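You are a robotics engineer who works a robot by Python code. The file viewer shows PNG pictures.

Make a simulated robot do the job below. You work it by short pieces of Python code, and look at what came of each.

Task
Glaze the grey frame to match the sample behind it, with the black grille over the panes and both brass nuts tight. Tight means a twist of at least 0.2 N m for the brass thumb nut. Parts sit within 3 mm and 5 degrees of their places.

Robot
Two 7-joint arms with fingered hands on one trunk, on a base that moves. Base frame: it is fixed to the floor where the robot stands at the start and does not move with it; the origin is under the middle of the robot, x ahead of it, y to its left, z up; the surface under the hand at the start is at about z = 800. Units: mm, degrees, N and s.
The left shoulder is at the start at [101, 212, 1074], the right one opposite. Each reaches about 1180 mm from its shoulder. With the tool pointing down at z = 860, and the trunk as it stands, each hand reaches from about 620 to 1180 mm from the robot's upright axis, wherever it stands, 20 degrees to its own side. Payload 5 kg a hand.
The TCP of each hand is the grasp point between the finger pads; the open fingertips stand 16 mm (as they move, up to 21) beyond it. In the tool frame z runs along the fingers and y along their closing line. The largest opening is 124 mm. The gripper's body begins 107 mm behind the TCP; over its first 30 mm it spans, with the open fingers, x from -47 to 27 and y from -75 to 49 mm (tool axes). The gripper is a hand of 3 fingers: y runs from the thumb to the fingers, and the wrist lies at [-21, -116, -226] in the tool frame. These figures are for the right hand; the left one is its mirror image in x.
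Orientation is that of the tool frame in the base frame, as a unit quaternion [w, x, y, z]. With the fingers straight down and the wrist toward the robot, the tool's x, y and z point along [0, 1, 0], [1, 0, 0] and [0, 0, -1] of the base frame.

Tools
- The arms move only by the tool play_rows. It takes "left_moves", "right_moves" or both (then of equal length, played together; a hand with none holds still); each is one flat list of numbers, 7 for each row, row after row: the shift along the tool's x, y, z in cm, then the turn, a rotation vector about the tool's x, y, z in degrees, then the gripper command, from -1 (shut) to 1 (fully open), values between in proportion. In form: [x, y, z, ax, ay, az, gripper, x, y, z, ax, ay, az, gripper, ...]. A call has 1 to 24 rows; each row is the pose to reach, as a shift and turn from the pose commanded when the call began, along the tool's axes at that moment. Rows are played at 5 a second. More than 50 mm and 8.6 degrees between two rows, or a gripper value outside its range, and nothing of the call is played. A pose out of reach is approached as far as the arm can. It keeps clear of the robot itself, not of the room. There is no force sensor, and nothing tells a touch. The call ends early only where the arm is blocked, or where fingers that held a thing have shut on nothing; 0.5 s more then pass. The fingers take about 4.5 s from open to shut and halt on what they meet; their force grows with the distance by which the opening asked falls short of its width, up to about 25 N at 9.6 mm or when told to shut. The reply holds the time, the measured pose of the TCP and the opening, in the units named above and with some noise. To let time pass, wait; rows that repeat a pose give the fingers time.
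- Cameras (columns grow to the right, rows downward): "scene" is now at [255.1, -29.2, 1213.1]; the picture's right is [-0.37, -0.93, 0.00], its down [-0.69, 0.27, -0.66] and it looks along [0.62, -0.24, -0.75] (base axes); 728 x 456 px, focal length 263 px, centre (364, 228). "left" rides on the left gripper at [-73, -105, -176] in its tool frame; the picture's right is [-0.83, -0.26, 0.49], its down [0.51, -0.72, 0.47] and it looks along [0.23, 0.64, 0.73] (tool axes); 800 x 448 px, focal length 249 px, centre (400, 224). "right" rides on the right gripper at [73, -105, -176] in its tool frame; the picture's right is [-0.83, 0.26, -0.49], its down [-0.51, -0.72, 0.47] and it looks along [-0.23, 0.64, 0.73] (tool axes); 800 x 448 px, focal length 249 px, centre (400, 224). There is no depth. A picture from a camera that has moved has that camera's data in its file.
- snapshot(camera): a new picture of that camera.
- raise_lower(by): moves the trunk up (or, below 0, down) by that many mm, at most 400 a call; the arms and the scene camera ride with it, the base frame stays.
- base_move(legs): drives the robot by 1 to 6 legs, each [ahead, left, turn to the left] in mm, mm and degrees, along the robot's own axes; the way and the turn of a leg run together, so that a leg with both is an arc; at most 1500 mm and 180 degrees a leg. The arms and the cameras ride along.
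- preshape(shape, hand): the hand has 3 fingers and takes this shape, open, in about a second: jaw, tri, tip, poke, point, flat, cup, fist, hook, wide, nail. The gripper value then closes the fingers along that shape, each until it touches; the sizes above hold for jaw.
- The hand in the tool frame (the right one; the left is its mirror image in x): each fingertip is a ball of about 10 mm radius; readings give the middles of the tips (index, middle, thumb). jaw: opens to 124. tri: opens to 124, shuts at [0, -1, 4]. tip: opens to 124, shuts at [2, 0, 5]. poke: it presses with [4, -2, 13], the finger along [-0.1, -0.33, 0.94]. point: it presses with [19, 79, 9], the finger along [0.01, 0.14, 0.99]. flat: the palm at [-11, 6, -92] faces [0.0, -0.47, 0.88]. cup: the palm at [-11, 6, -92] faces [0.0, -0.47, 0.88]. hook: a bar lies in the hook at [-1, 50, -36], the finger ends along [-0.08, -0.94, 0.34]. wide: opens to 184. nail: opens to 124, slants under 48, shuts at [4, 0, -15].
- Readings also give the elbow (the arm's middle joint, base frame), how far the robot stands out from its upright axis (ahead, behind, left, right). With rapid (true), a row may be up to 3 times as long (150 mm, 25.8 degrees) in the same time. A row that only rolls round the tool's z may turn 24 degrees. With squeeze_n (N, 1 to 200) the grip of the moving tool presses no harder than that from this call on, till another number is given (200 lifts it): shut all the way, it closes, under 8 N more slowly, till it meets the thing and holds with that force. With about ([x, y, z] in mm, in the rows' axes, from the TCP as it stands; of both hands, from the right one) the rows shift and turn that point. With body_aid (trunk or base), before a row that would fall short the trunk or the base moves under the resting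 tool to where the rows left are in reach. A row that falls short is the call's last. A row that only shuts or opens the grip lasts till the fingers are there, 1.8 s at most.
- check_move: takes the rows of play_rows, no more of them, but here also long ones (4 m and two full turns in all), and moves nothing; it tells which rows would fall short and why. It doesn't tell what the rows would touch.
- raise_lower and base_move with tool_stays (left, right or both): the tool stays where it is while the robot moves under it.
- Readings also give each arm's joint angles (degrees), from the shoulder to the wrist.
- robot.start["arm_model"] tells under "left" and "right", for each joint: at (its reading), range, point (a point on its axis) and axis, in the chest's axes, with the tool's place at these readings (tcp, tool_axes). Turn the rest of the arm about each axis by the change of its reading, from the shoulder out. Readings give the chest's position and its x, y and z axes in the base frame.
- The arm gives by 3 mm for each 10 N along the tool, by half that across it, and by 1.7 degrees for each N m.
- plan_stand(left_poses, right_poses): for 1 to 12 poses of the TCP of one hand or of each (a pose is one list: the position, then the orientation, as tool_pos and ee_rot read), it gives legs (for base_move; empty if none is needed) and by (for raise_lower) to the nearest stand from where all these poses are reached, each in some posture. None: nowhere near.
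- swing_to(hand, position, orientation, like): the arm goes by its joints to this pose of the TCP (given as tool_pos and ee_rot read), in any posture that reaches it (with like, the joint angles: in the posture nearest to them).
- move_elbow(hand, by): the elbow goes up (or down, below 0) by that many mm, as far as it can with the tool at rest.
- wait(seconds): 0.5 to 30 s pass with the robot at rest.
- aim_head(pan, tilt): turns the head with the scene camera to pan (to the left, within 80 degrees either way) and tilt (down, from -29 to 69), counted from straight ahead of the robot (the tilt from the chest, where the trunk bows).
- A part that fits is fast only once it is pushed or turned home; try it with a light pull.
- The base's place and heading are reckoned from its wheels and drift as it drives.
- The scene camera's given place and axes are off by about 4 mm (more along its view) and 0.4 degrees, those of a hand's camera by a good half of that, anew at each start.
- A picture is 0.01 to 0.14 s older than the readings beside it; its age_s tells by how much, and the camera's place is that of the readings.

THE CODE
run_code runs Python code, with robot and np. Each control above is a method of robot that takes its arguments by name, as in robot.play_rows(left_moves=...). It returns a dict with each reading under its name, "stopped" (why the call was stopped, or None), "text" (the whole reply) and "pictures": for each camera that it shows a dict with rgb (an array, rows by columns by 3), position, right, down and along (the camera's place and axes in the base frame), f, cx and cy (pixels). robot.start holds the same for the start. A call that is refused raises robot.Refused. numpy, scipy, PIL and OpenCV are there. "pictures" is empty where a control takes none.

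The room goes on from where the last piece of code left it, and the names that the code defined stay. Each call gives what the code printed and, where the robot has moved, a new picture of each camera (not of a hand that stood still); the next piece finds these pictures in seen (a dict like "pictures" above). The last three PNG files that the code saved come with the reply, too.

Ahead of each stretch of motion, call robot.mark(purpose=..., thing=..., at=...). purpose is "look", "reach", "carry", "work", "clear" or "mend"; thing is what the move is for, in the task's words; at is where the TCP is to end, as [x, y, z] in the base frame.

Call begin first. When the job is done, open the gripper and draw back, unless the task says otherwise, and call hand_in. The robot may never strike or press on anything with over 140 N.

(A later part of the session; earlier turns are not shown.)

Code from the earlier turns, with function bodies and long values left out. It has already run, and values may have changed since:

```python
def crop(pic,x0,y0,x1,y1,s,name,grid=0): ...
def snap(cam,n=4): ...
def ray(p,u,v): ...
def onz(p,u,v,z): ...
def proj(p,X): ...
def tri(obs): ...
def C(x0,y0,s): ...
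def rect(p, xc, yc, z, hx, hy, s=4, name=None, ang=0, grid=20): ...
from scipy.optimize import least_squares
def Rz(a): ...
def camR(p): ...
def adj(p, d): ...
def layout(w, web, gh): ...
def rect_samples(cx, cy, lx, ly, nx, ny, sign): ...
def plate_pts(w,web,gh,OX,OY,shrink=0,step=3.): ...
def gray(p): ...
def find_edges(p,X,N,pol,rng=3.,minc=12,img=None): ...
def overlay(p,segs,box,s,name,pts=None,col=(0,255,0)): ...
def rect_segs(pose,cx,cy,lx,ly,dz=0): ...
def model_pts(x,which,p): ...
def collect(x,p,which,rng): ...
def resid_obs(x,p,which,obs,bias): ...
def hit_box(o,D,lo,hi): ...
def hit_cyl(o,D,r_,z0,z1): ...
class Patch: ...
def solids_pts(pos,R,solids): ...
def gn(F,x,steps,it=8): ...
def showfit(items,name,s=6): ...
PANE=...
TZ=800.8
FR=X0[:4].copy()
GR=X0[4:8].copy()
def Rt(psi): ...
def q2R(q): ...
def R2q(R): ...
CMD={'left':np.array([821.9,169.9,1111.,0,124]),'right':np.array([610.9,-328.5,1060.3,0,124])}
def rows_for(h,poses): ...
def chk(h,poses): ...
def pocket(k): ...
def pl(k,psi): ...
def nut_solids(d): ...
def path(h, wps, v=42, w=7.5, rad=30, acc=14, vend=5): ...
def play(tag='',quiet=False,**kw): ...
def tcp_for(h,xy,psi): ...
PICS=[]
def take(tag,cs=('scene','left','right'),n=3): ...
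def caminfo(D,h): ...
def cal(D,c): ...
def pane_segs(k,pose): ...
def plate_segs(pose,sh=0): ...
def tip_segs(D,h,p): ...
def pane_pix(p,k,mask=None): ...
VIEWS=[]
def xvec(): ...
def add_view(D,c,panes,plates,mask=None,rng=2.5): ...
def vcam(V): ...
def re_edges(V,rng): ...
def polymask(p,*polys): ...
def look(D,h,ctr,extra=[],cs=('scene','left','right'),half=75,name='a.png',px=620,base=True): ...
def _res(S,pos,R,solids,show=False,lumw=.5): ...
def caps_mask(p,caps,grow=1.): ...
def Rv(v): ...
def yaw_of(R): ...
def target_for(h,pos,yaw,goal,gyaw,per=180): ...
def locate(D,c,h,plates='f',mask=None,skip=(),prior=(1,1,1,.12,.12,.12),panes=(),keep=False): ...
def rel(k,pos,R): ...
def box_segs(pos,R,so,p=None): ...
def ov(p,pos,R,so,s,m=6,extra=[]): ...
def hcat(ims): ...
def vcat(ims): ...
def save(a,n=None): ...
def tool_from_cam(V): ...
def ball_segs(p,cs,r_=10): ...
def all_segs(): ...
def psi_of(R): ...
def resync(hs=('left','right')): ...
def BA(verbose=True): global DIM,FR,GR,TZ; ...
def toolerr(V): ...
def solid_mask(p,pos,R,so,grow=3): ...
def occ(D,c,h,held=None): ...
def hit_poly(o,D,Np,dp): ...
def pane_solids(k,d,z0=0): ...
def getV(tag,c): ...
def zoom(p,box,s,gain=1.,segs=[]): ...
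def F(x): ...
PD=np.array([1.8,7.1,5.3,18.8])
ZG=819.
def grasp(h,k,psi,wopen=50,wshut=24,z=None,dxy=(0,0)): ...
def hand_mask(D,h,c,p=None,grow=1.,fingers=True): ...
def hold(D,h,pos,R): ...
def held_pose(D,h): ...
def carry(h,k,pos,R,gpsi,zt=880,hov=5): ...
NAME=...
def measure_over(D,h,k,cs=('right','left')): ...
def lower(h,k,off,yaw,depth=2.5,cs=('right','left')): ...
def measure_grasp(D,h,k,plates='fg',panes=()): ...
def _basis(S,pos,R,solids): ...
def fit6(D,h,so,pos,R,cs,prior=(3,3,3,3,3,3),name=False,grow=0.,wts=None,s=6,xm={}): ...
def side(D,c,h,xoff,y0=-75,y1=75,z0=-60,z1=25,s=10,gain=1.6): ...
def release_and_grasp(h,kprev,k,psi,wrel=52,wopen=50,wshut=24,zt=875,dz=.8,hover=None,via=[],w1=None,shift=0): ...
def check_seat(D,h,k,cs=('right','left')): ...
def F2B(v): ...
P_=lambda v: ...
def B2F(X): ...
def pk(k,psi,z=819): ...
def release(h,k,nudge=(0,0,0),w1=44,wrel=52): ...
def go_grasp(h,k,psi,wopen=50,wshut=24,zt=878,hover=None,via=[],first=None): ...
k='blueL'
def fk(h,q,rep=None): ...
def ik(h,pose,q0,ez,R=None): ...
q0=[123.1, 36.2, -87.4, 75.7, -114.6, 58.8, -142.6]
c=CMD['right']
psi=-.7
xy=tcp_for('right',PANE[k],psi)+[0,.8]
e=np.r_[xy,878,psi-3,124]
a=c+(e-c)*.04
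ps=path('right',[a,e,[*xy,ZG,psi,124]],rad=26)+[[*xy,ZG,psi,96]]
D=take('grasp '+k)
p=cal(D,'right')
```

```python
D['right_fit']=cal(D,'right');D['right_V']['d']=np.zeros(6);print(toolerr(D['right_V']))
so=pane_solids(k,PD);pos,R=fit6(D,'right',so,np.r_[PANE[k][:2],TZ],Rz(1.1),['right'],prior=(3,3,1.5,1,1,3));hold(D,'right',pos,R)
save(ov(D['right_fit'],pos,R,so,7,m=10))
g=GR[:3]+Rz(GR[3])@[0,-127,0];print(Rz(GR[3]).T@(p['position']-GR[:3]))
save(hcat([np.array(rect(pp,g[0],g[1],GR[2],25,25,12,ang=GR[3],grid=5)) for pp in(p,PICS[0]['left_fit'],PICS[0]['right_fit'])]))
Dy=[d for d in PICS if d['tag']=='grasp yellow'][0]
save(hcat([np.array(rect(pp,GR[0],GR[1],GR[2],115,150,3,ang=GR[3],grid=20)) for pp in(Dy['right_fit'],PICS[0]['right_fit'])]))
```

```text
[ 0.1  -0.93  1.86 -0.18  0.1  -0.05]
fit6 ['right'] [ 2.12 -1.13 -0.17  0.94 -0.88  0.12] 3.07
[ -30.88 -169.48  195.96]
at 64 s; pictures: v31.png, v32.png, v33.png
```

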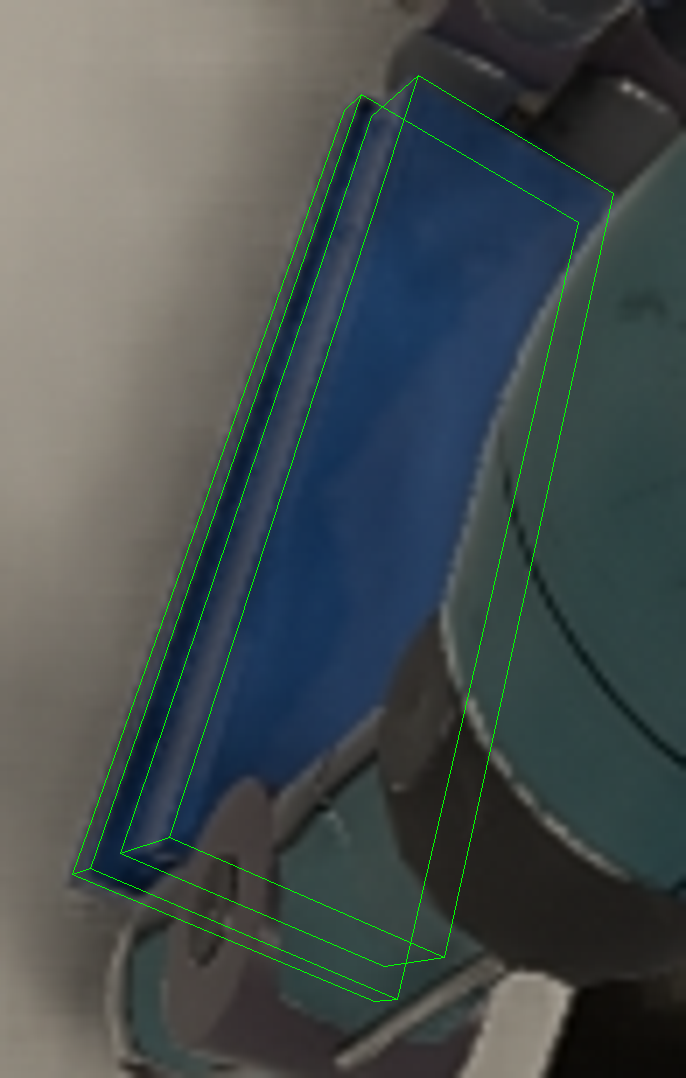

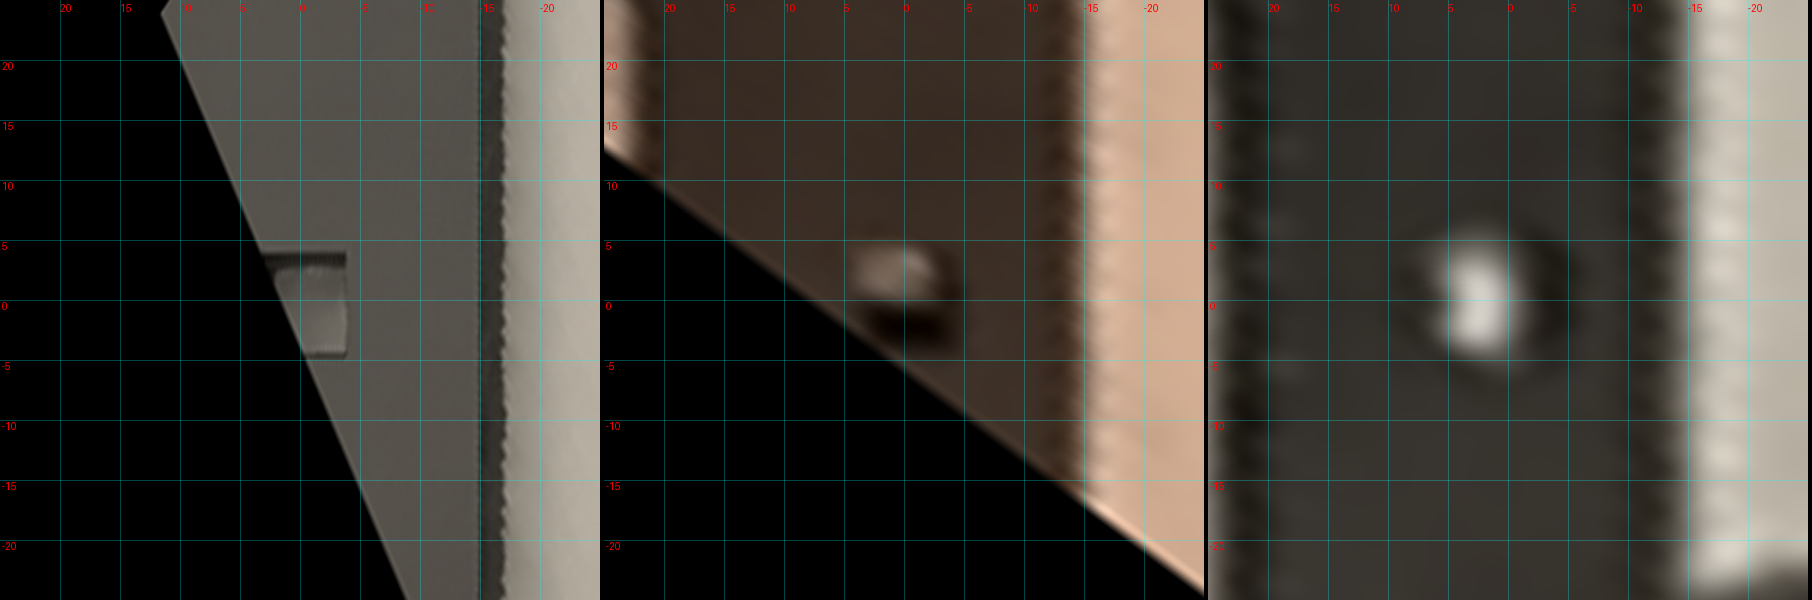

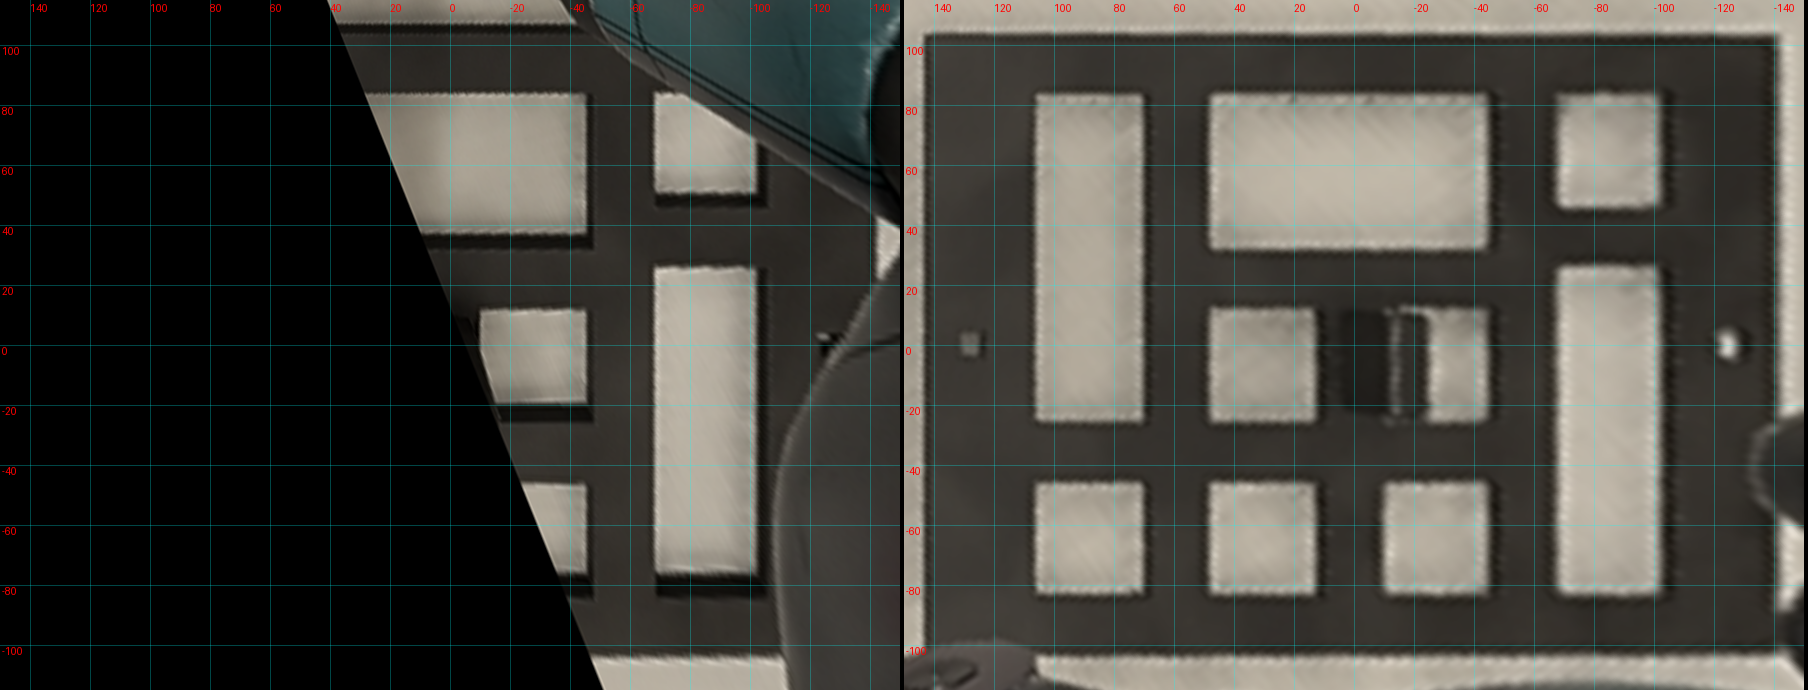

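```python
def carry(h,k,pos,R,gpsi,zt=880,hov=5,d0=0,via=[]):
    c=CMD[h];dps=(FR[3]-yaw_of(R)-(gpsi-c[3])+45)%90-45+(gpsi-c[3])
    tg=np.r_[pocket(k)+[0,0,hov]+Rz(dps)@(c[:3]-pos),c[3]+dps,c[4]]
    robot.mark(purpose='carry',thing=NAME[k],at=[float(tg[0]),float(tg[1]),float(tg[2]-hov-2)])
    ps=path(h,[[c[0],c[1],zt,c[3]+d0,c[4]]]+via+[[tg[0],tg[1],zt,tg[3],c[4]],tg],rad=24)
    t=chk(h,ps[:24])
    if 'every row' not in t: print(t);raise RuntimeError
    play('over '+k,**{h:ps});return take('over '+k)
D=carry('right',k,pos,R,FR[3],d0=-3);M=measure_over(D,'right',k,cs=('right','left','scene'))
```

```text
25 over blueL right t 68.9 cmd [732.78  75.85 840.72 -12.67  96.  ] err [ 1.32 -0.15  0.58] [0.02 0.16 0.16] w 102.4 [[8.7, 59.3, 5.2], [-16.0, 62.1, 5.3], [-0.2, -61.3, 3.6]] [144.0, 19.1, -110.1, 109.3, -116.0, 80.1, -72.5]
locate right [-0.67 -0.16  0.66  0.02  0.11  0.02] 431 0.1 []
locate left [-0.12  0.95 -0.33 -0.05 -0.01  0.04] 481 0.08 []
locate scene [ 0.02 -0.2   0.31  0.02 -0.02 -0.03] 511 0.09 []
toolerr [ 0.84 -0.31 -0.5  -0.06 -0.11  0.11]
rigid (array([0.9 , 0.84, 2.63]), array([ 1.07, -1.11,  0.16]))
fit6 ['right'] [-0.52  0.    0.04 -0.11 -1.04  0.04] 3.38
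own (array([0.39, 0.74, 2.67]), array([ 1.16, -2.16,  0.21]))
fit6 ('right', 'left', 'scene') [-1.56 -0.36  1.96 -1.81  0.02  0.83] 4.62
all (array([-0.57,  0.19,  4.59]), array([-0.7 , -1.43,  1.01]))
at 69 s; pictures: scene, right, v34.png
```

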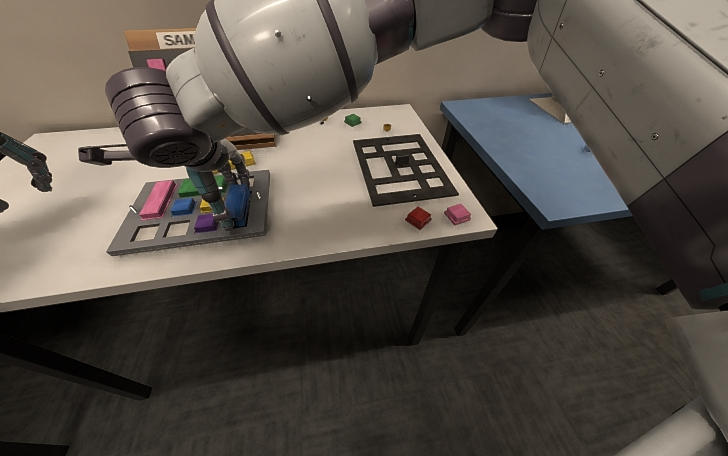

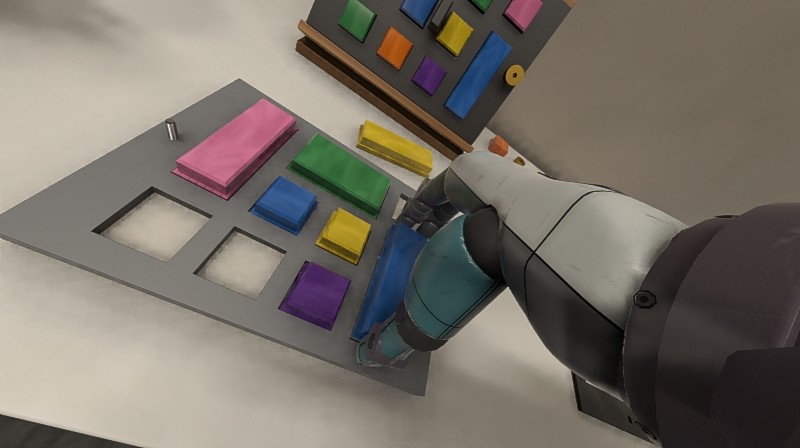

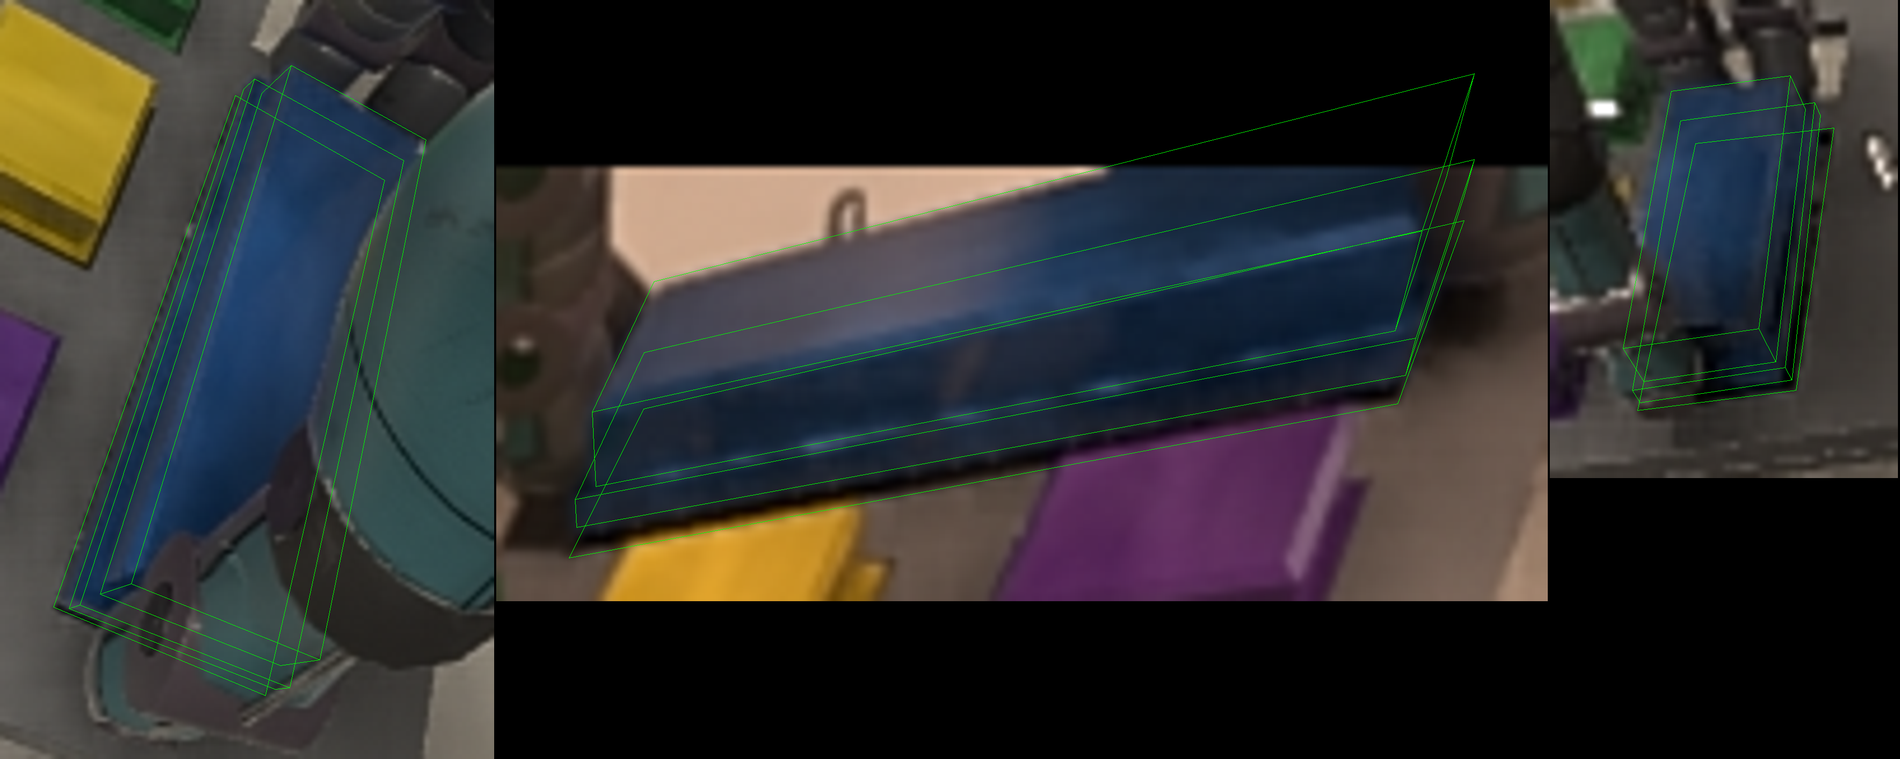

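```python
def line_meas(p,A,B,ch,pol,rng=2,n=40,minc=1.5):
    t=np.linspace(0,1,n)[:,None];X=A+(B-A)*t;d=(B-A)/np.linalg.norm(B-A);N=np.tile(np.cross([0,0,1.],d),(n,1))
    img=p['rgb'].astype(float)@np.array(ch,float);e,nn,ok,c=find_edges(p,X,N,pol,rng,minc,img)
    off=((e-proj(p,X))*nn).sum(1)/((proj(p,X+N)-proj(p,X))*nn).sum(1)
    s_=t[ok,0]*np.linalg.norm(B-A);f=least_squares(lambda x:x[0]+x[1]*(s_-s_.mean())-off[ok],[0,0],loss='cauchy',f_scale=.2)
    return ok.sum(),'off %.2f'%f.x[0],'deg %.2f'%np.degrees(f.x[1]),'res %.2f'%np.median(np.abs(f.fun))
so=pane_solids(k,[1.4,6.6,5.3,18.8])
p3,R3=fit6(D,'right',so,M[2][0],Rz(FR[3]+.5)@Rv([0,-1,0]),['right','left','scene'],prior=(3,3,3,.7,3,3),grow=2);print(rel(k,p3,R3))
T=lambda v:p3+R3@np.array(v)
print('left cam far top edge',line_meas(D['left_fit'],T([-5,-17,18.3]),T([50,-17,18.3]),[1,0,0],-1))
print('left cam near shoulder',line_meas(D['left_fit'],T([-50,17.6,18]),T([50,17.6,18]),[0,.5,.5],-1))
print('right cam flange top',line_meas(D['right_fit'],T([-50,20.3,5]),T([50,20.3,5]),[-1,0,1],-1))
print('scene right shoulder',line_meas(D['scene_fit'],T([-50,-17.6,18]),T([50,-17.6,18]),[0,0,1],1))
print('scene left top',line_meas(D['scene_fit'],T([0,17.6,18]),T([50,17.6,18]),[-1,0,1],-1))
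q=dict(D['right_fit']);q['rgb']=np.clip(q['rgb']*2.,0,255).astype(np.uint8)
save(hcat([ov(q,p3,R3,so,9,m=6),ov(q,p3,R3,so[:0]+[so[0]],9,m=6)[:0],zoom(q,(345,215,435,375),9)]))
```

```text
fit6 ['right', 'left', 'scene'] [ 0.06 -0.05 -0.03 -0.28 -0.13  0.15] 4.44
(array([-0.5 ,  0.15,  4.56]), array([-0.25, -1.18,  0.65]))
left cam far top edge (np.int64(36), 'off -0.48', 'deg 0.63', 'res 0.09')
left cam near shoulder (np.int64(38), 'off 0.20', 'deg 0.46', 'res 0.12')
right cam flange top (np.int64(40), 'off 0.99', 'deg -0.39', 'res 0.08')
scene right shoulder (np.int64(40), 'off -0.42', 'deg 3.23', 'res 1.10')
scene left top (np.int64(40), 'off 1.49', 'deg -2.07', 'res 0.12')
at 69 s; pictures: v35.png
```

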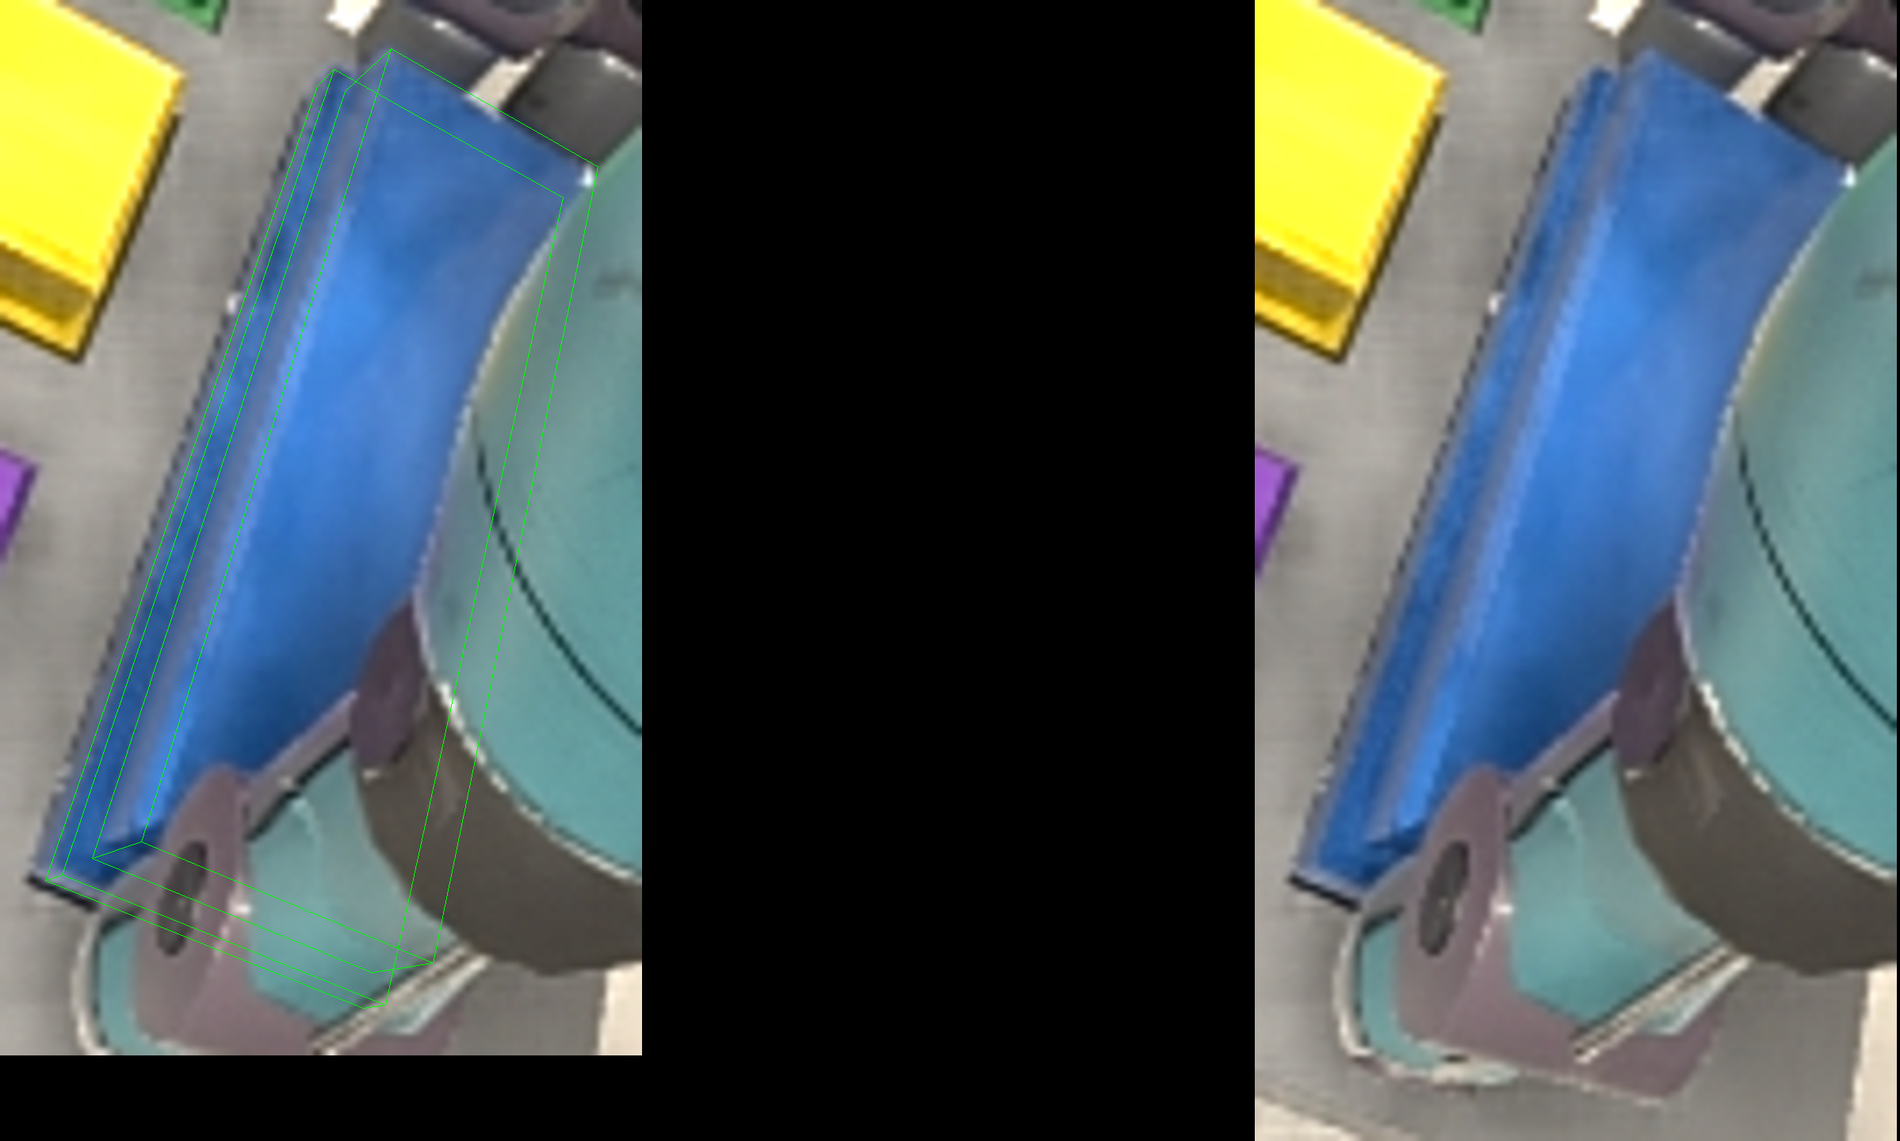

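```python
hold(D,'right',pocket(k)+Rz(FR[3])@[-.55,.75,4.6],Rz(FR[3]+.15)@Rv([0,-.65,0]))
D=lower('right',k,(-.55,.7,4.6),.15,depth=2.8)
```

```text
26 in blueL right t 69.9 cmd [733.19  75.06 833.32 -12.82  96.  ] err [ 0.21 -0.36  0.28] [0.   0.   0.31] w 104.2 [[8.0, 60.2, 5.1], [-16.0, 62.1, 5.3], [-0.2, -61.3, 3.6]] [143.5, 19.1, -110.4, 109.3, -116.7, 79.9, -72.2]
locate right [-0.23  0.01  0.06 -0.   -0.02  0.  ] 430 0.1 []
locate left [-0.01  0.87 -0.41 -0.04 -0.01  0.03] 465 0.07 []
toolerr [ 0.83 -0.01 -0.9  -0.09 -0.15  0.28]
rigid (array([-0.05,  0.34, -3.2 ]), array([-0.03, -0.69,  0.17]))
at 70 s; pictures: scene, right, v36.png
```

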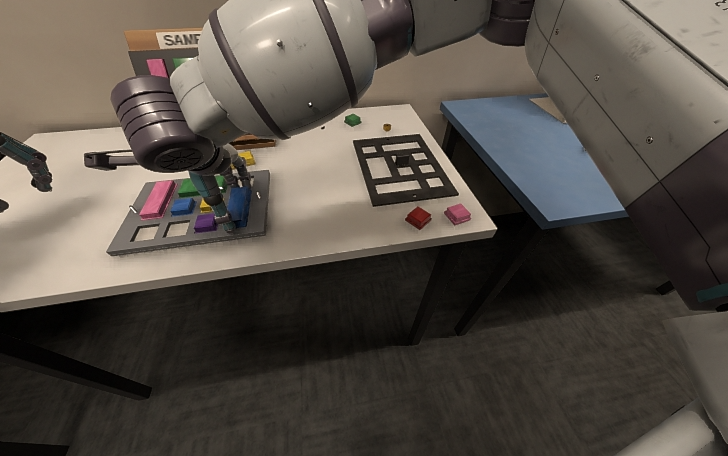

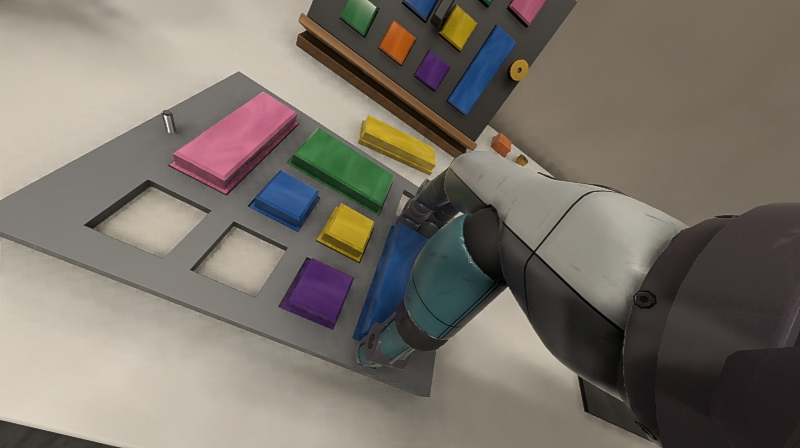

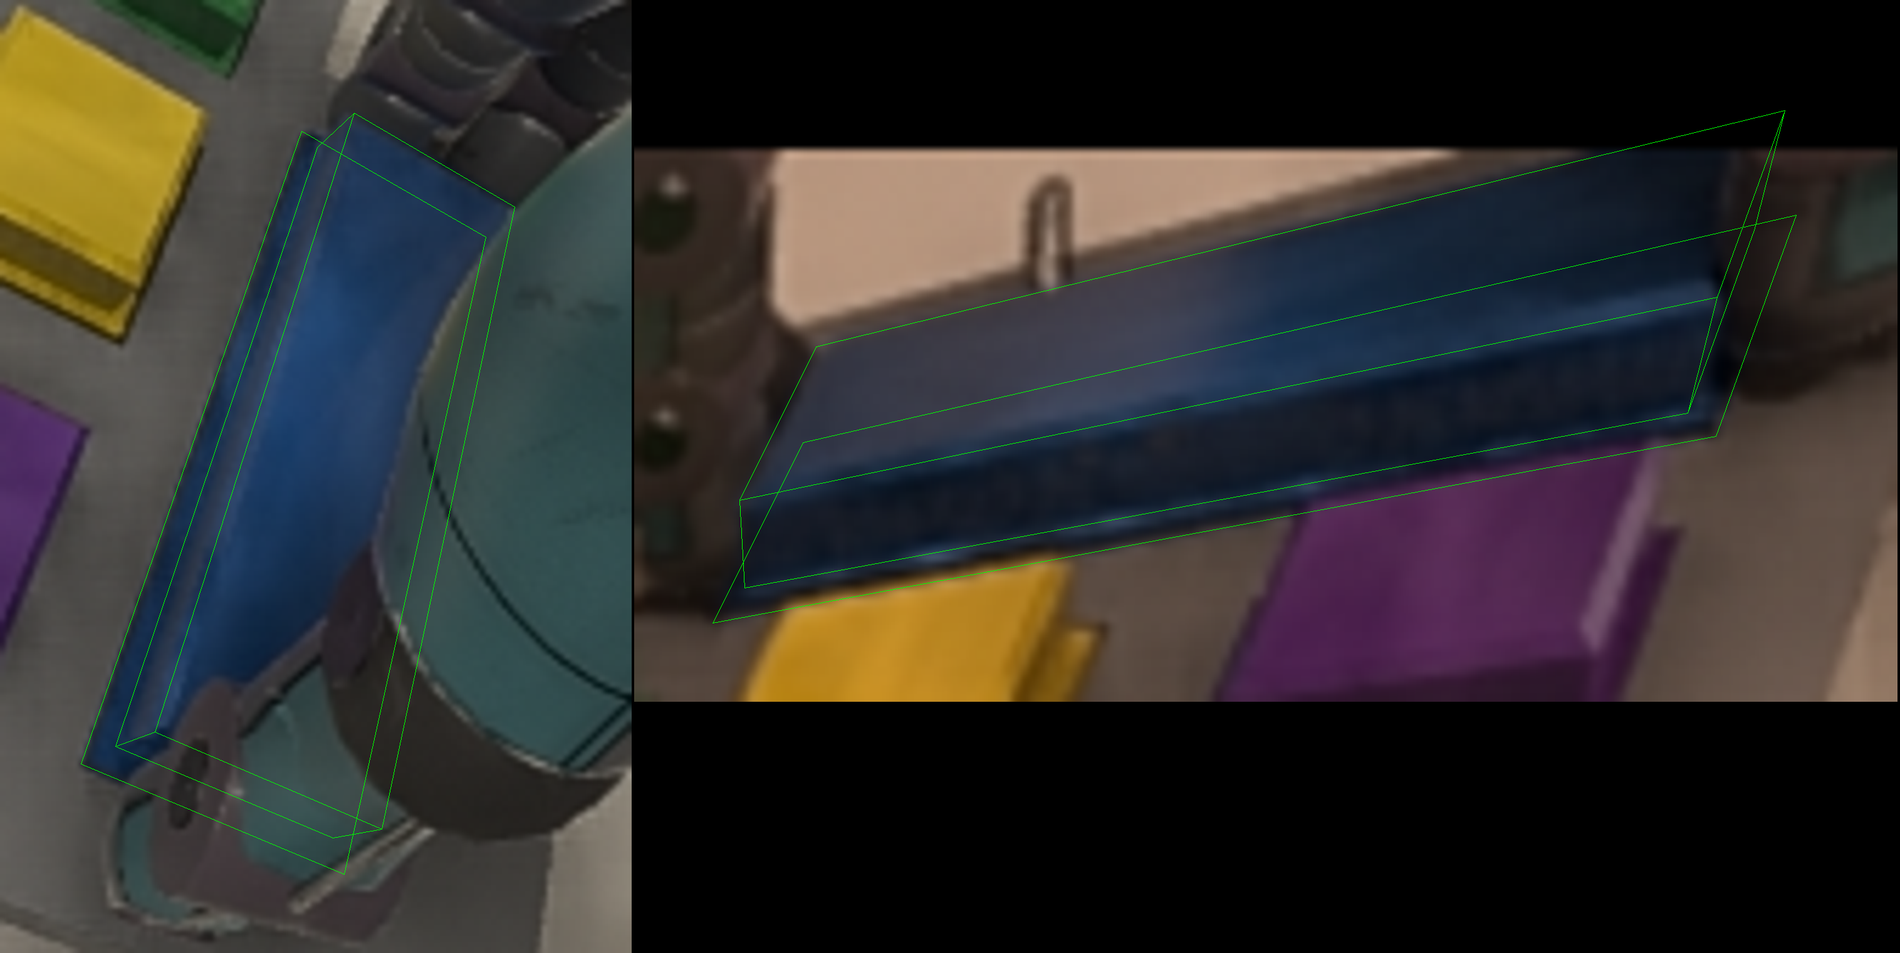

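```python
print(release('right','blueL',w1=119,wrel=124))
print(chk('right',[pk('pink',.6,878),pk('pink',.6),pk('pink',.6,878),pl('pink',-10.75),pk('green',-71.2),pl('green',-10.75),pk('orange',-17.6),pl('orange',-10.75)]))
```

```text
27 release blueL right t 71.7 cmd [733.19  75.06 859.32 -12.82 124.  ] err [-0.09 -0.26  0.48] [0.   0.   0.31] w 117.1 [[7.9, 71.2, 3.6], [-16.2, 72.3, 4.8], [0.1, -72.9, 1.8]] [145.0, 19.7, -109.0, 109.5, -114.6, 80.8, -73.5]
locate right [-0.91  0.66 -0.82  0.01  0.03  0.01] 492 0.09 []
locate left [-0.18  1.07 -0.16 -0.02  0.01  0.03] 521 0.09 []
fit6 ('right', 'left') [-0.96  1.23  0.54  0.26 -0.32 -0.02] 3.37
seat blueL (array([-1.17,  1.03, -4.46]), array([ 0.32, -0.26, -0.02]))
True
every row is in reach
right fingertips at the last pose, as now bent (base frame): [[791.0, 186.0, 834.0], [788.0, 162.0, 833.0], [650.0, 204.0, 836.0]]
at 76 s; pictures: scene, right, v37.png
```

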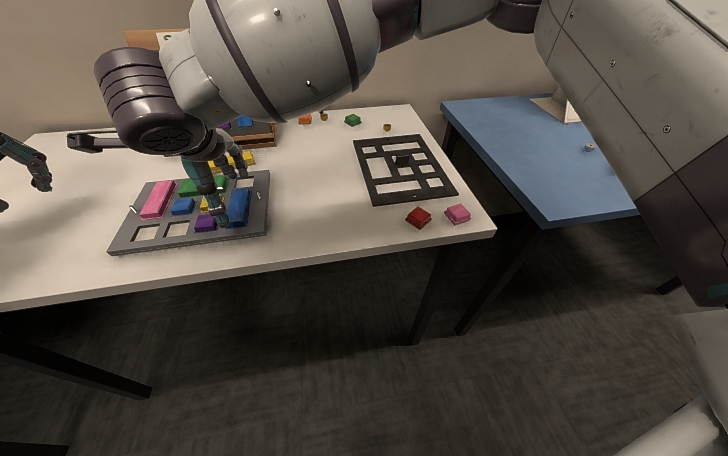

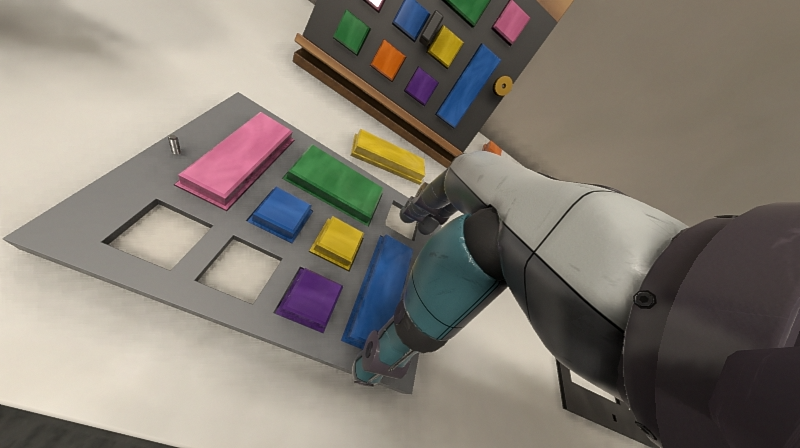

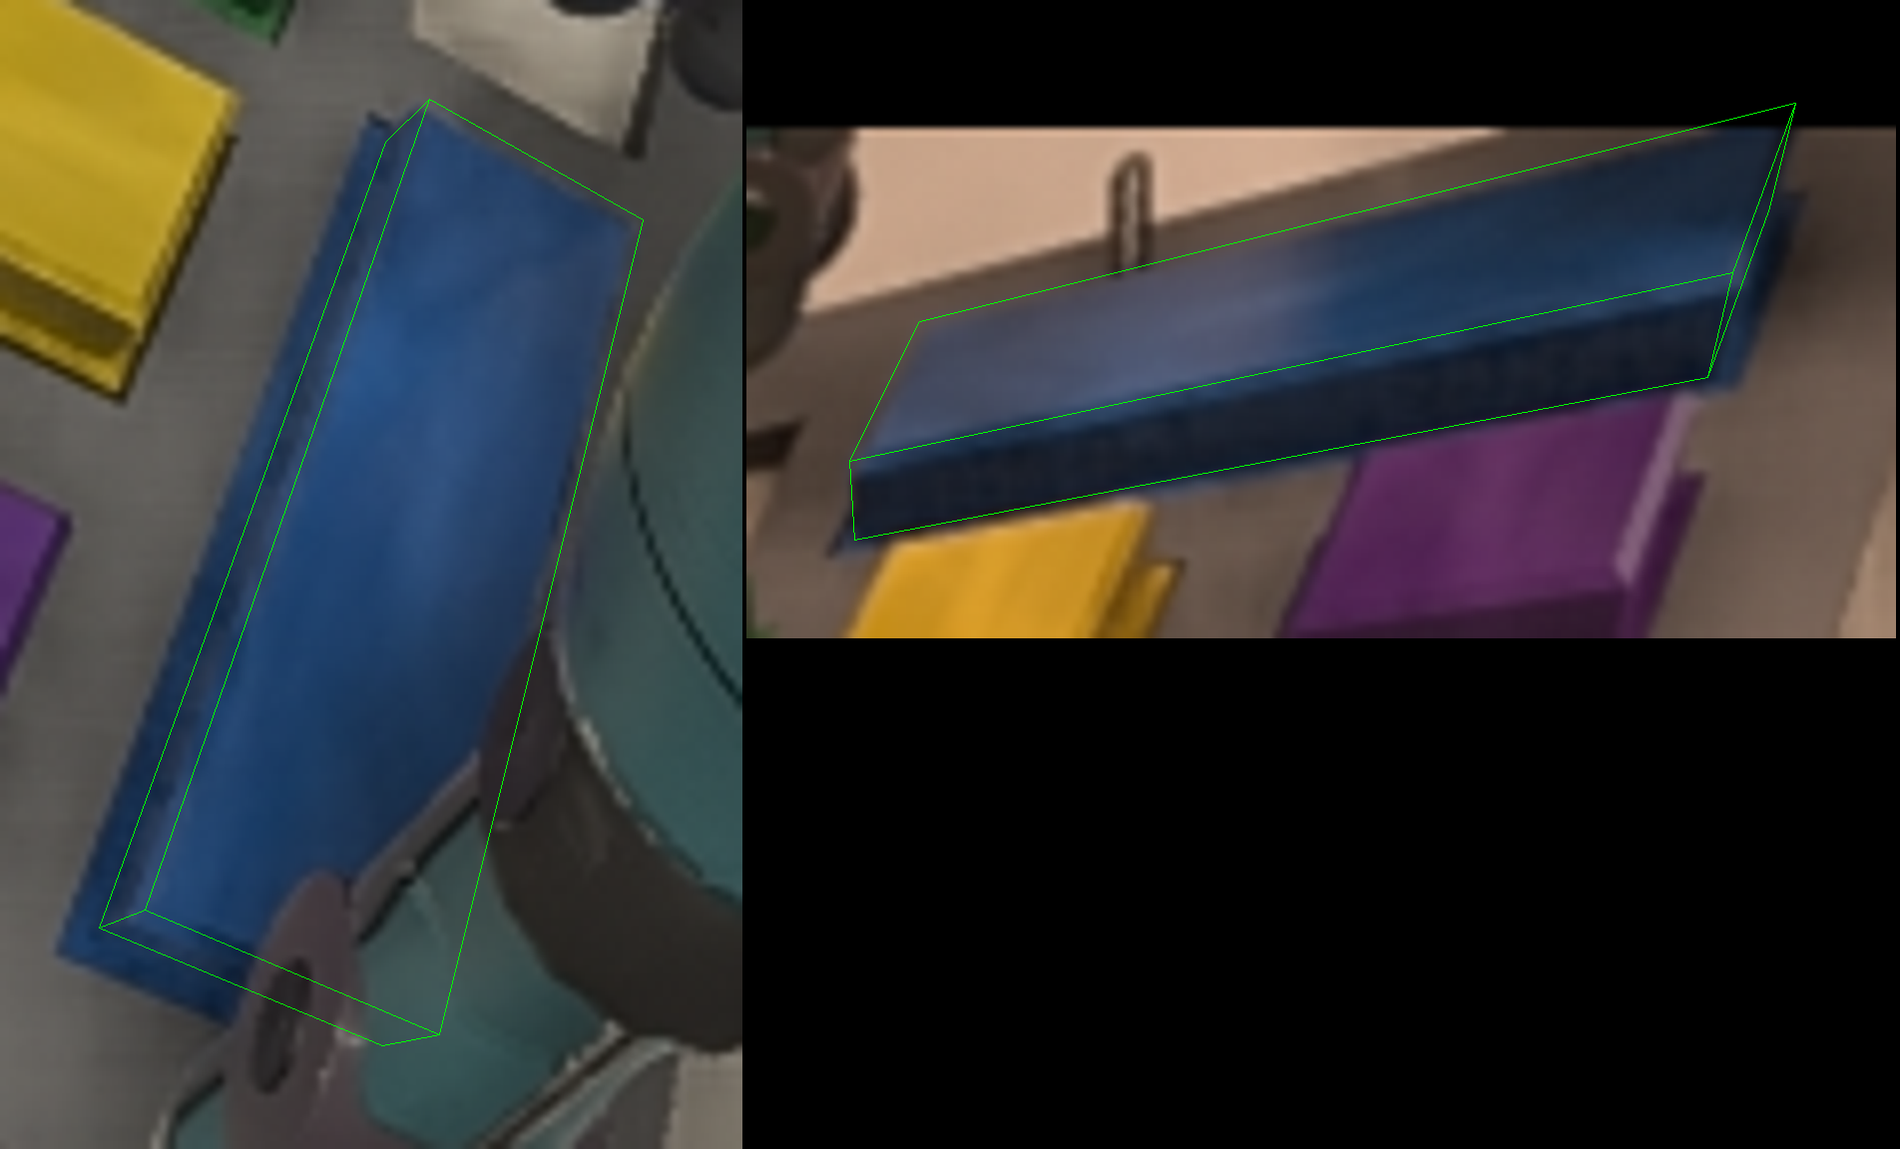

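```python
k='pink'
D=go_grasp('right',k,PANE[k][2]);pos,R=measure_grasp(D,'right',k);print(D['rep']['right_elbow'])
assert 29<D['rep']['right_grip_width']<36
D=carry('right',k,pos,R,FR[3]);M=measure_over(D,'right',k)
```

```text
28 grasp pink right t 82.9 cmd [ 555.44 -362.63  819.      0.64   24.  ] err [-0.34 -0.37  0.8 ] [0. 0. 0.] w 31.2 [[8.2, 24.0, 5.3], [-15.9, 25.2, 5.4], [0.2, -27.5, 2.6]] [141.6, 92.2, -109.4, 140.4, -123.5, 64.1, -124.7]
locate right [ 0.42  0.63  1.1  -0.09 -0.09  0.03] 652 0.08 []
toolerr [-1.33 -0.63 -0.26  0.    0.09  0.08]
fit6 ['right'] [-1.57  0.01  0.05  0.42 -0.59  2.  ] 2.87
locate left [-0.09  1.06 -0.19 -0.02  0.01  0.02] 542 0.08 []
[122.5, -691.6, 1068.4]
29 over pink right t 87.0 cmd [828.33  55.6  840.49 -12.75  24.  ] err [-1.23  0.8  -0.69] [ 0.04  0.32 -0.  ] w 31.2 [[9.9, 23.4, 5.0], [-15.7, 24.1, 5.0], [0.2, -27.5, 2.6]] [138.1, 20.3, -105.3, 96.5, -118.2, 78.1, -85.4]
locate right [-0.24  0.33  0.96 -0.09  0.06  0.07] 185 0.07 []
locate left [-0.1   0.97 -0.22 -0.02  0.01  0.03] 444 0.09 []
toolerr [-0.65  0.13 -2.24  0.    0.18  0.11]
rigid (array([0.67, 0.56, 3.02]), array([ 0.37, -0.51,  0.03]))
fit6 ['right'] [-0.06  0.11  0.03 -0.27 -0.62  0.52] 3.38
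own (array([0.6 , 0.65, 3.05]), array([ 0.22, -1.17,  0.55]))
fit6 ('right', 'left') [-0.91  0.35  1.44 -1.29  0.3  -0.09] 4.19
all (array([-0.29,  0.73,  4.46]), array([-0.96, -0.46, -0.06]))
at 87 s; pictures: scene, right, v38.png, v39.png
```

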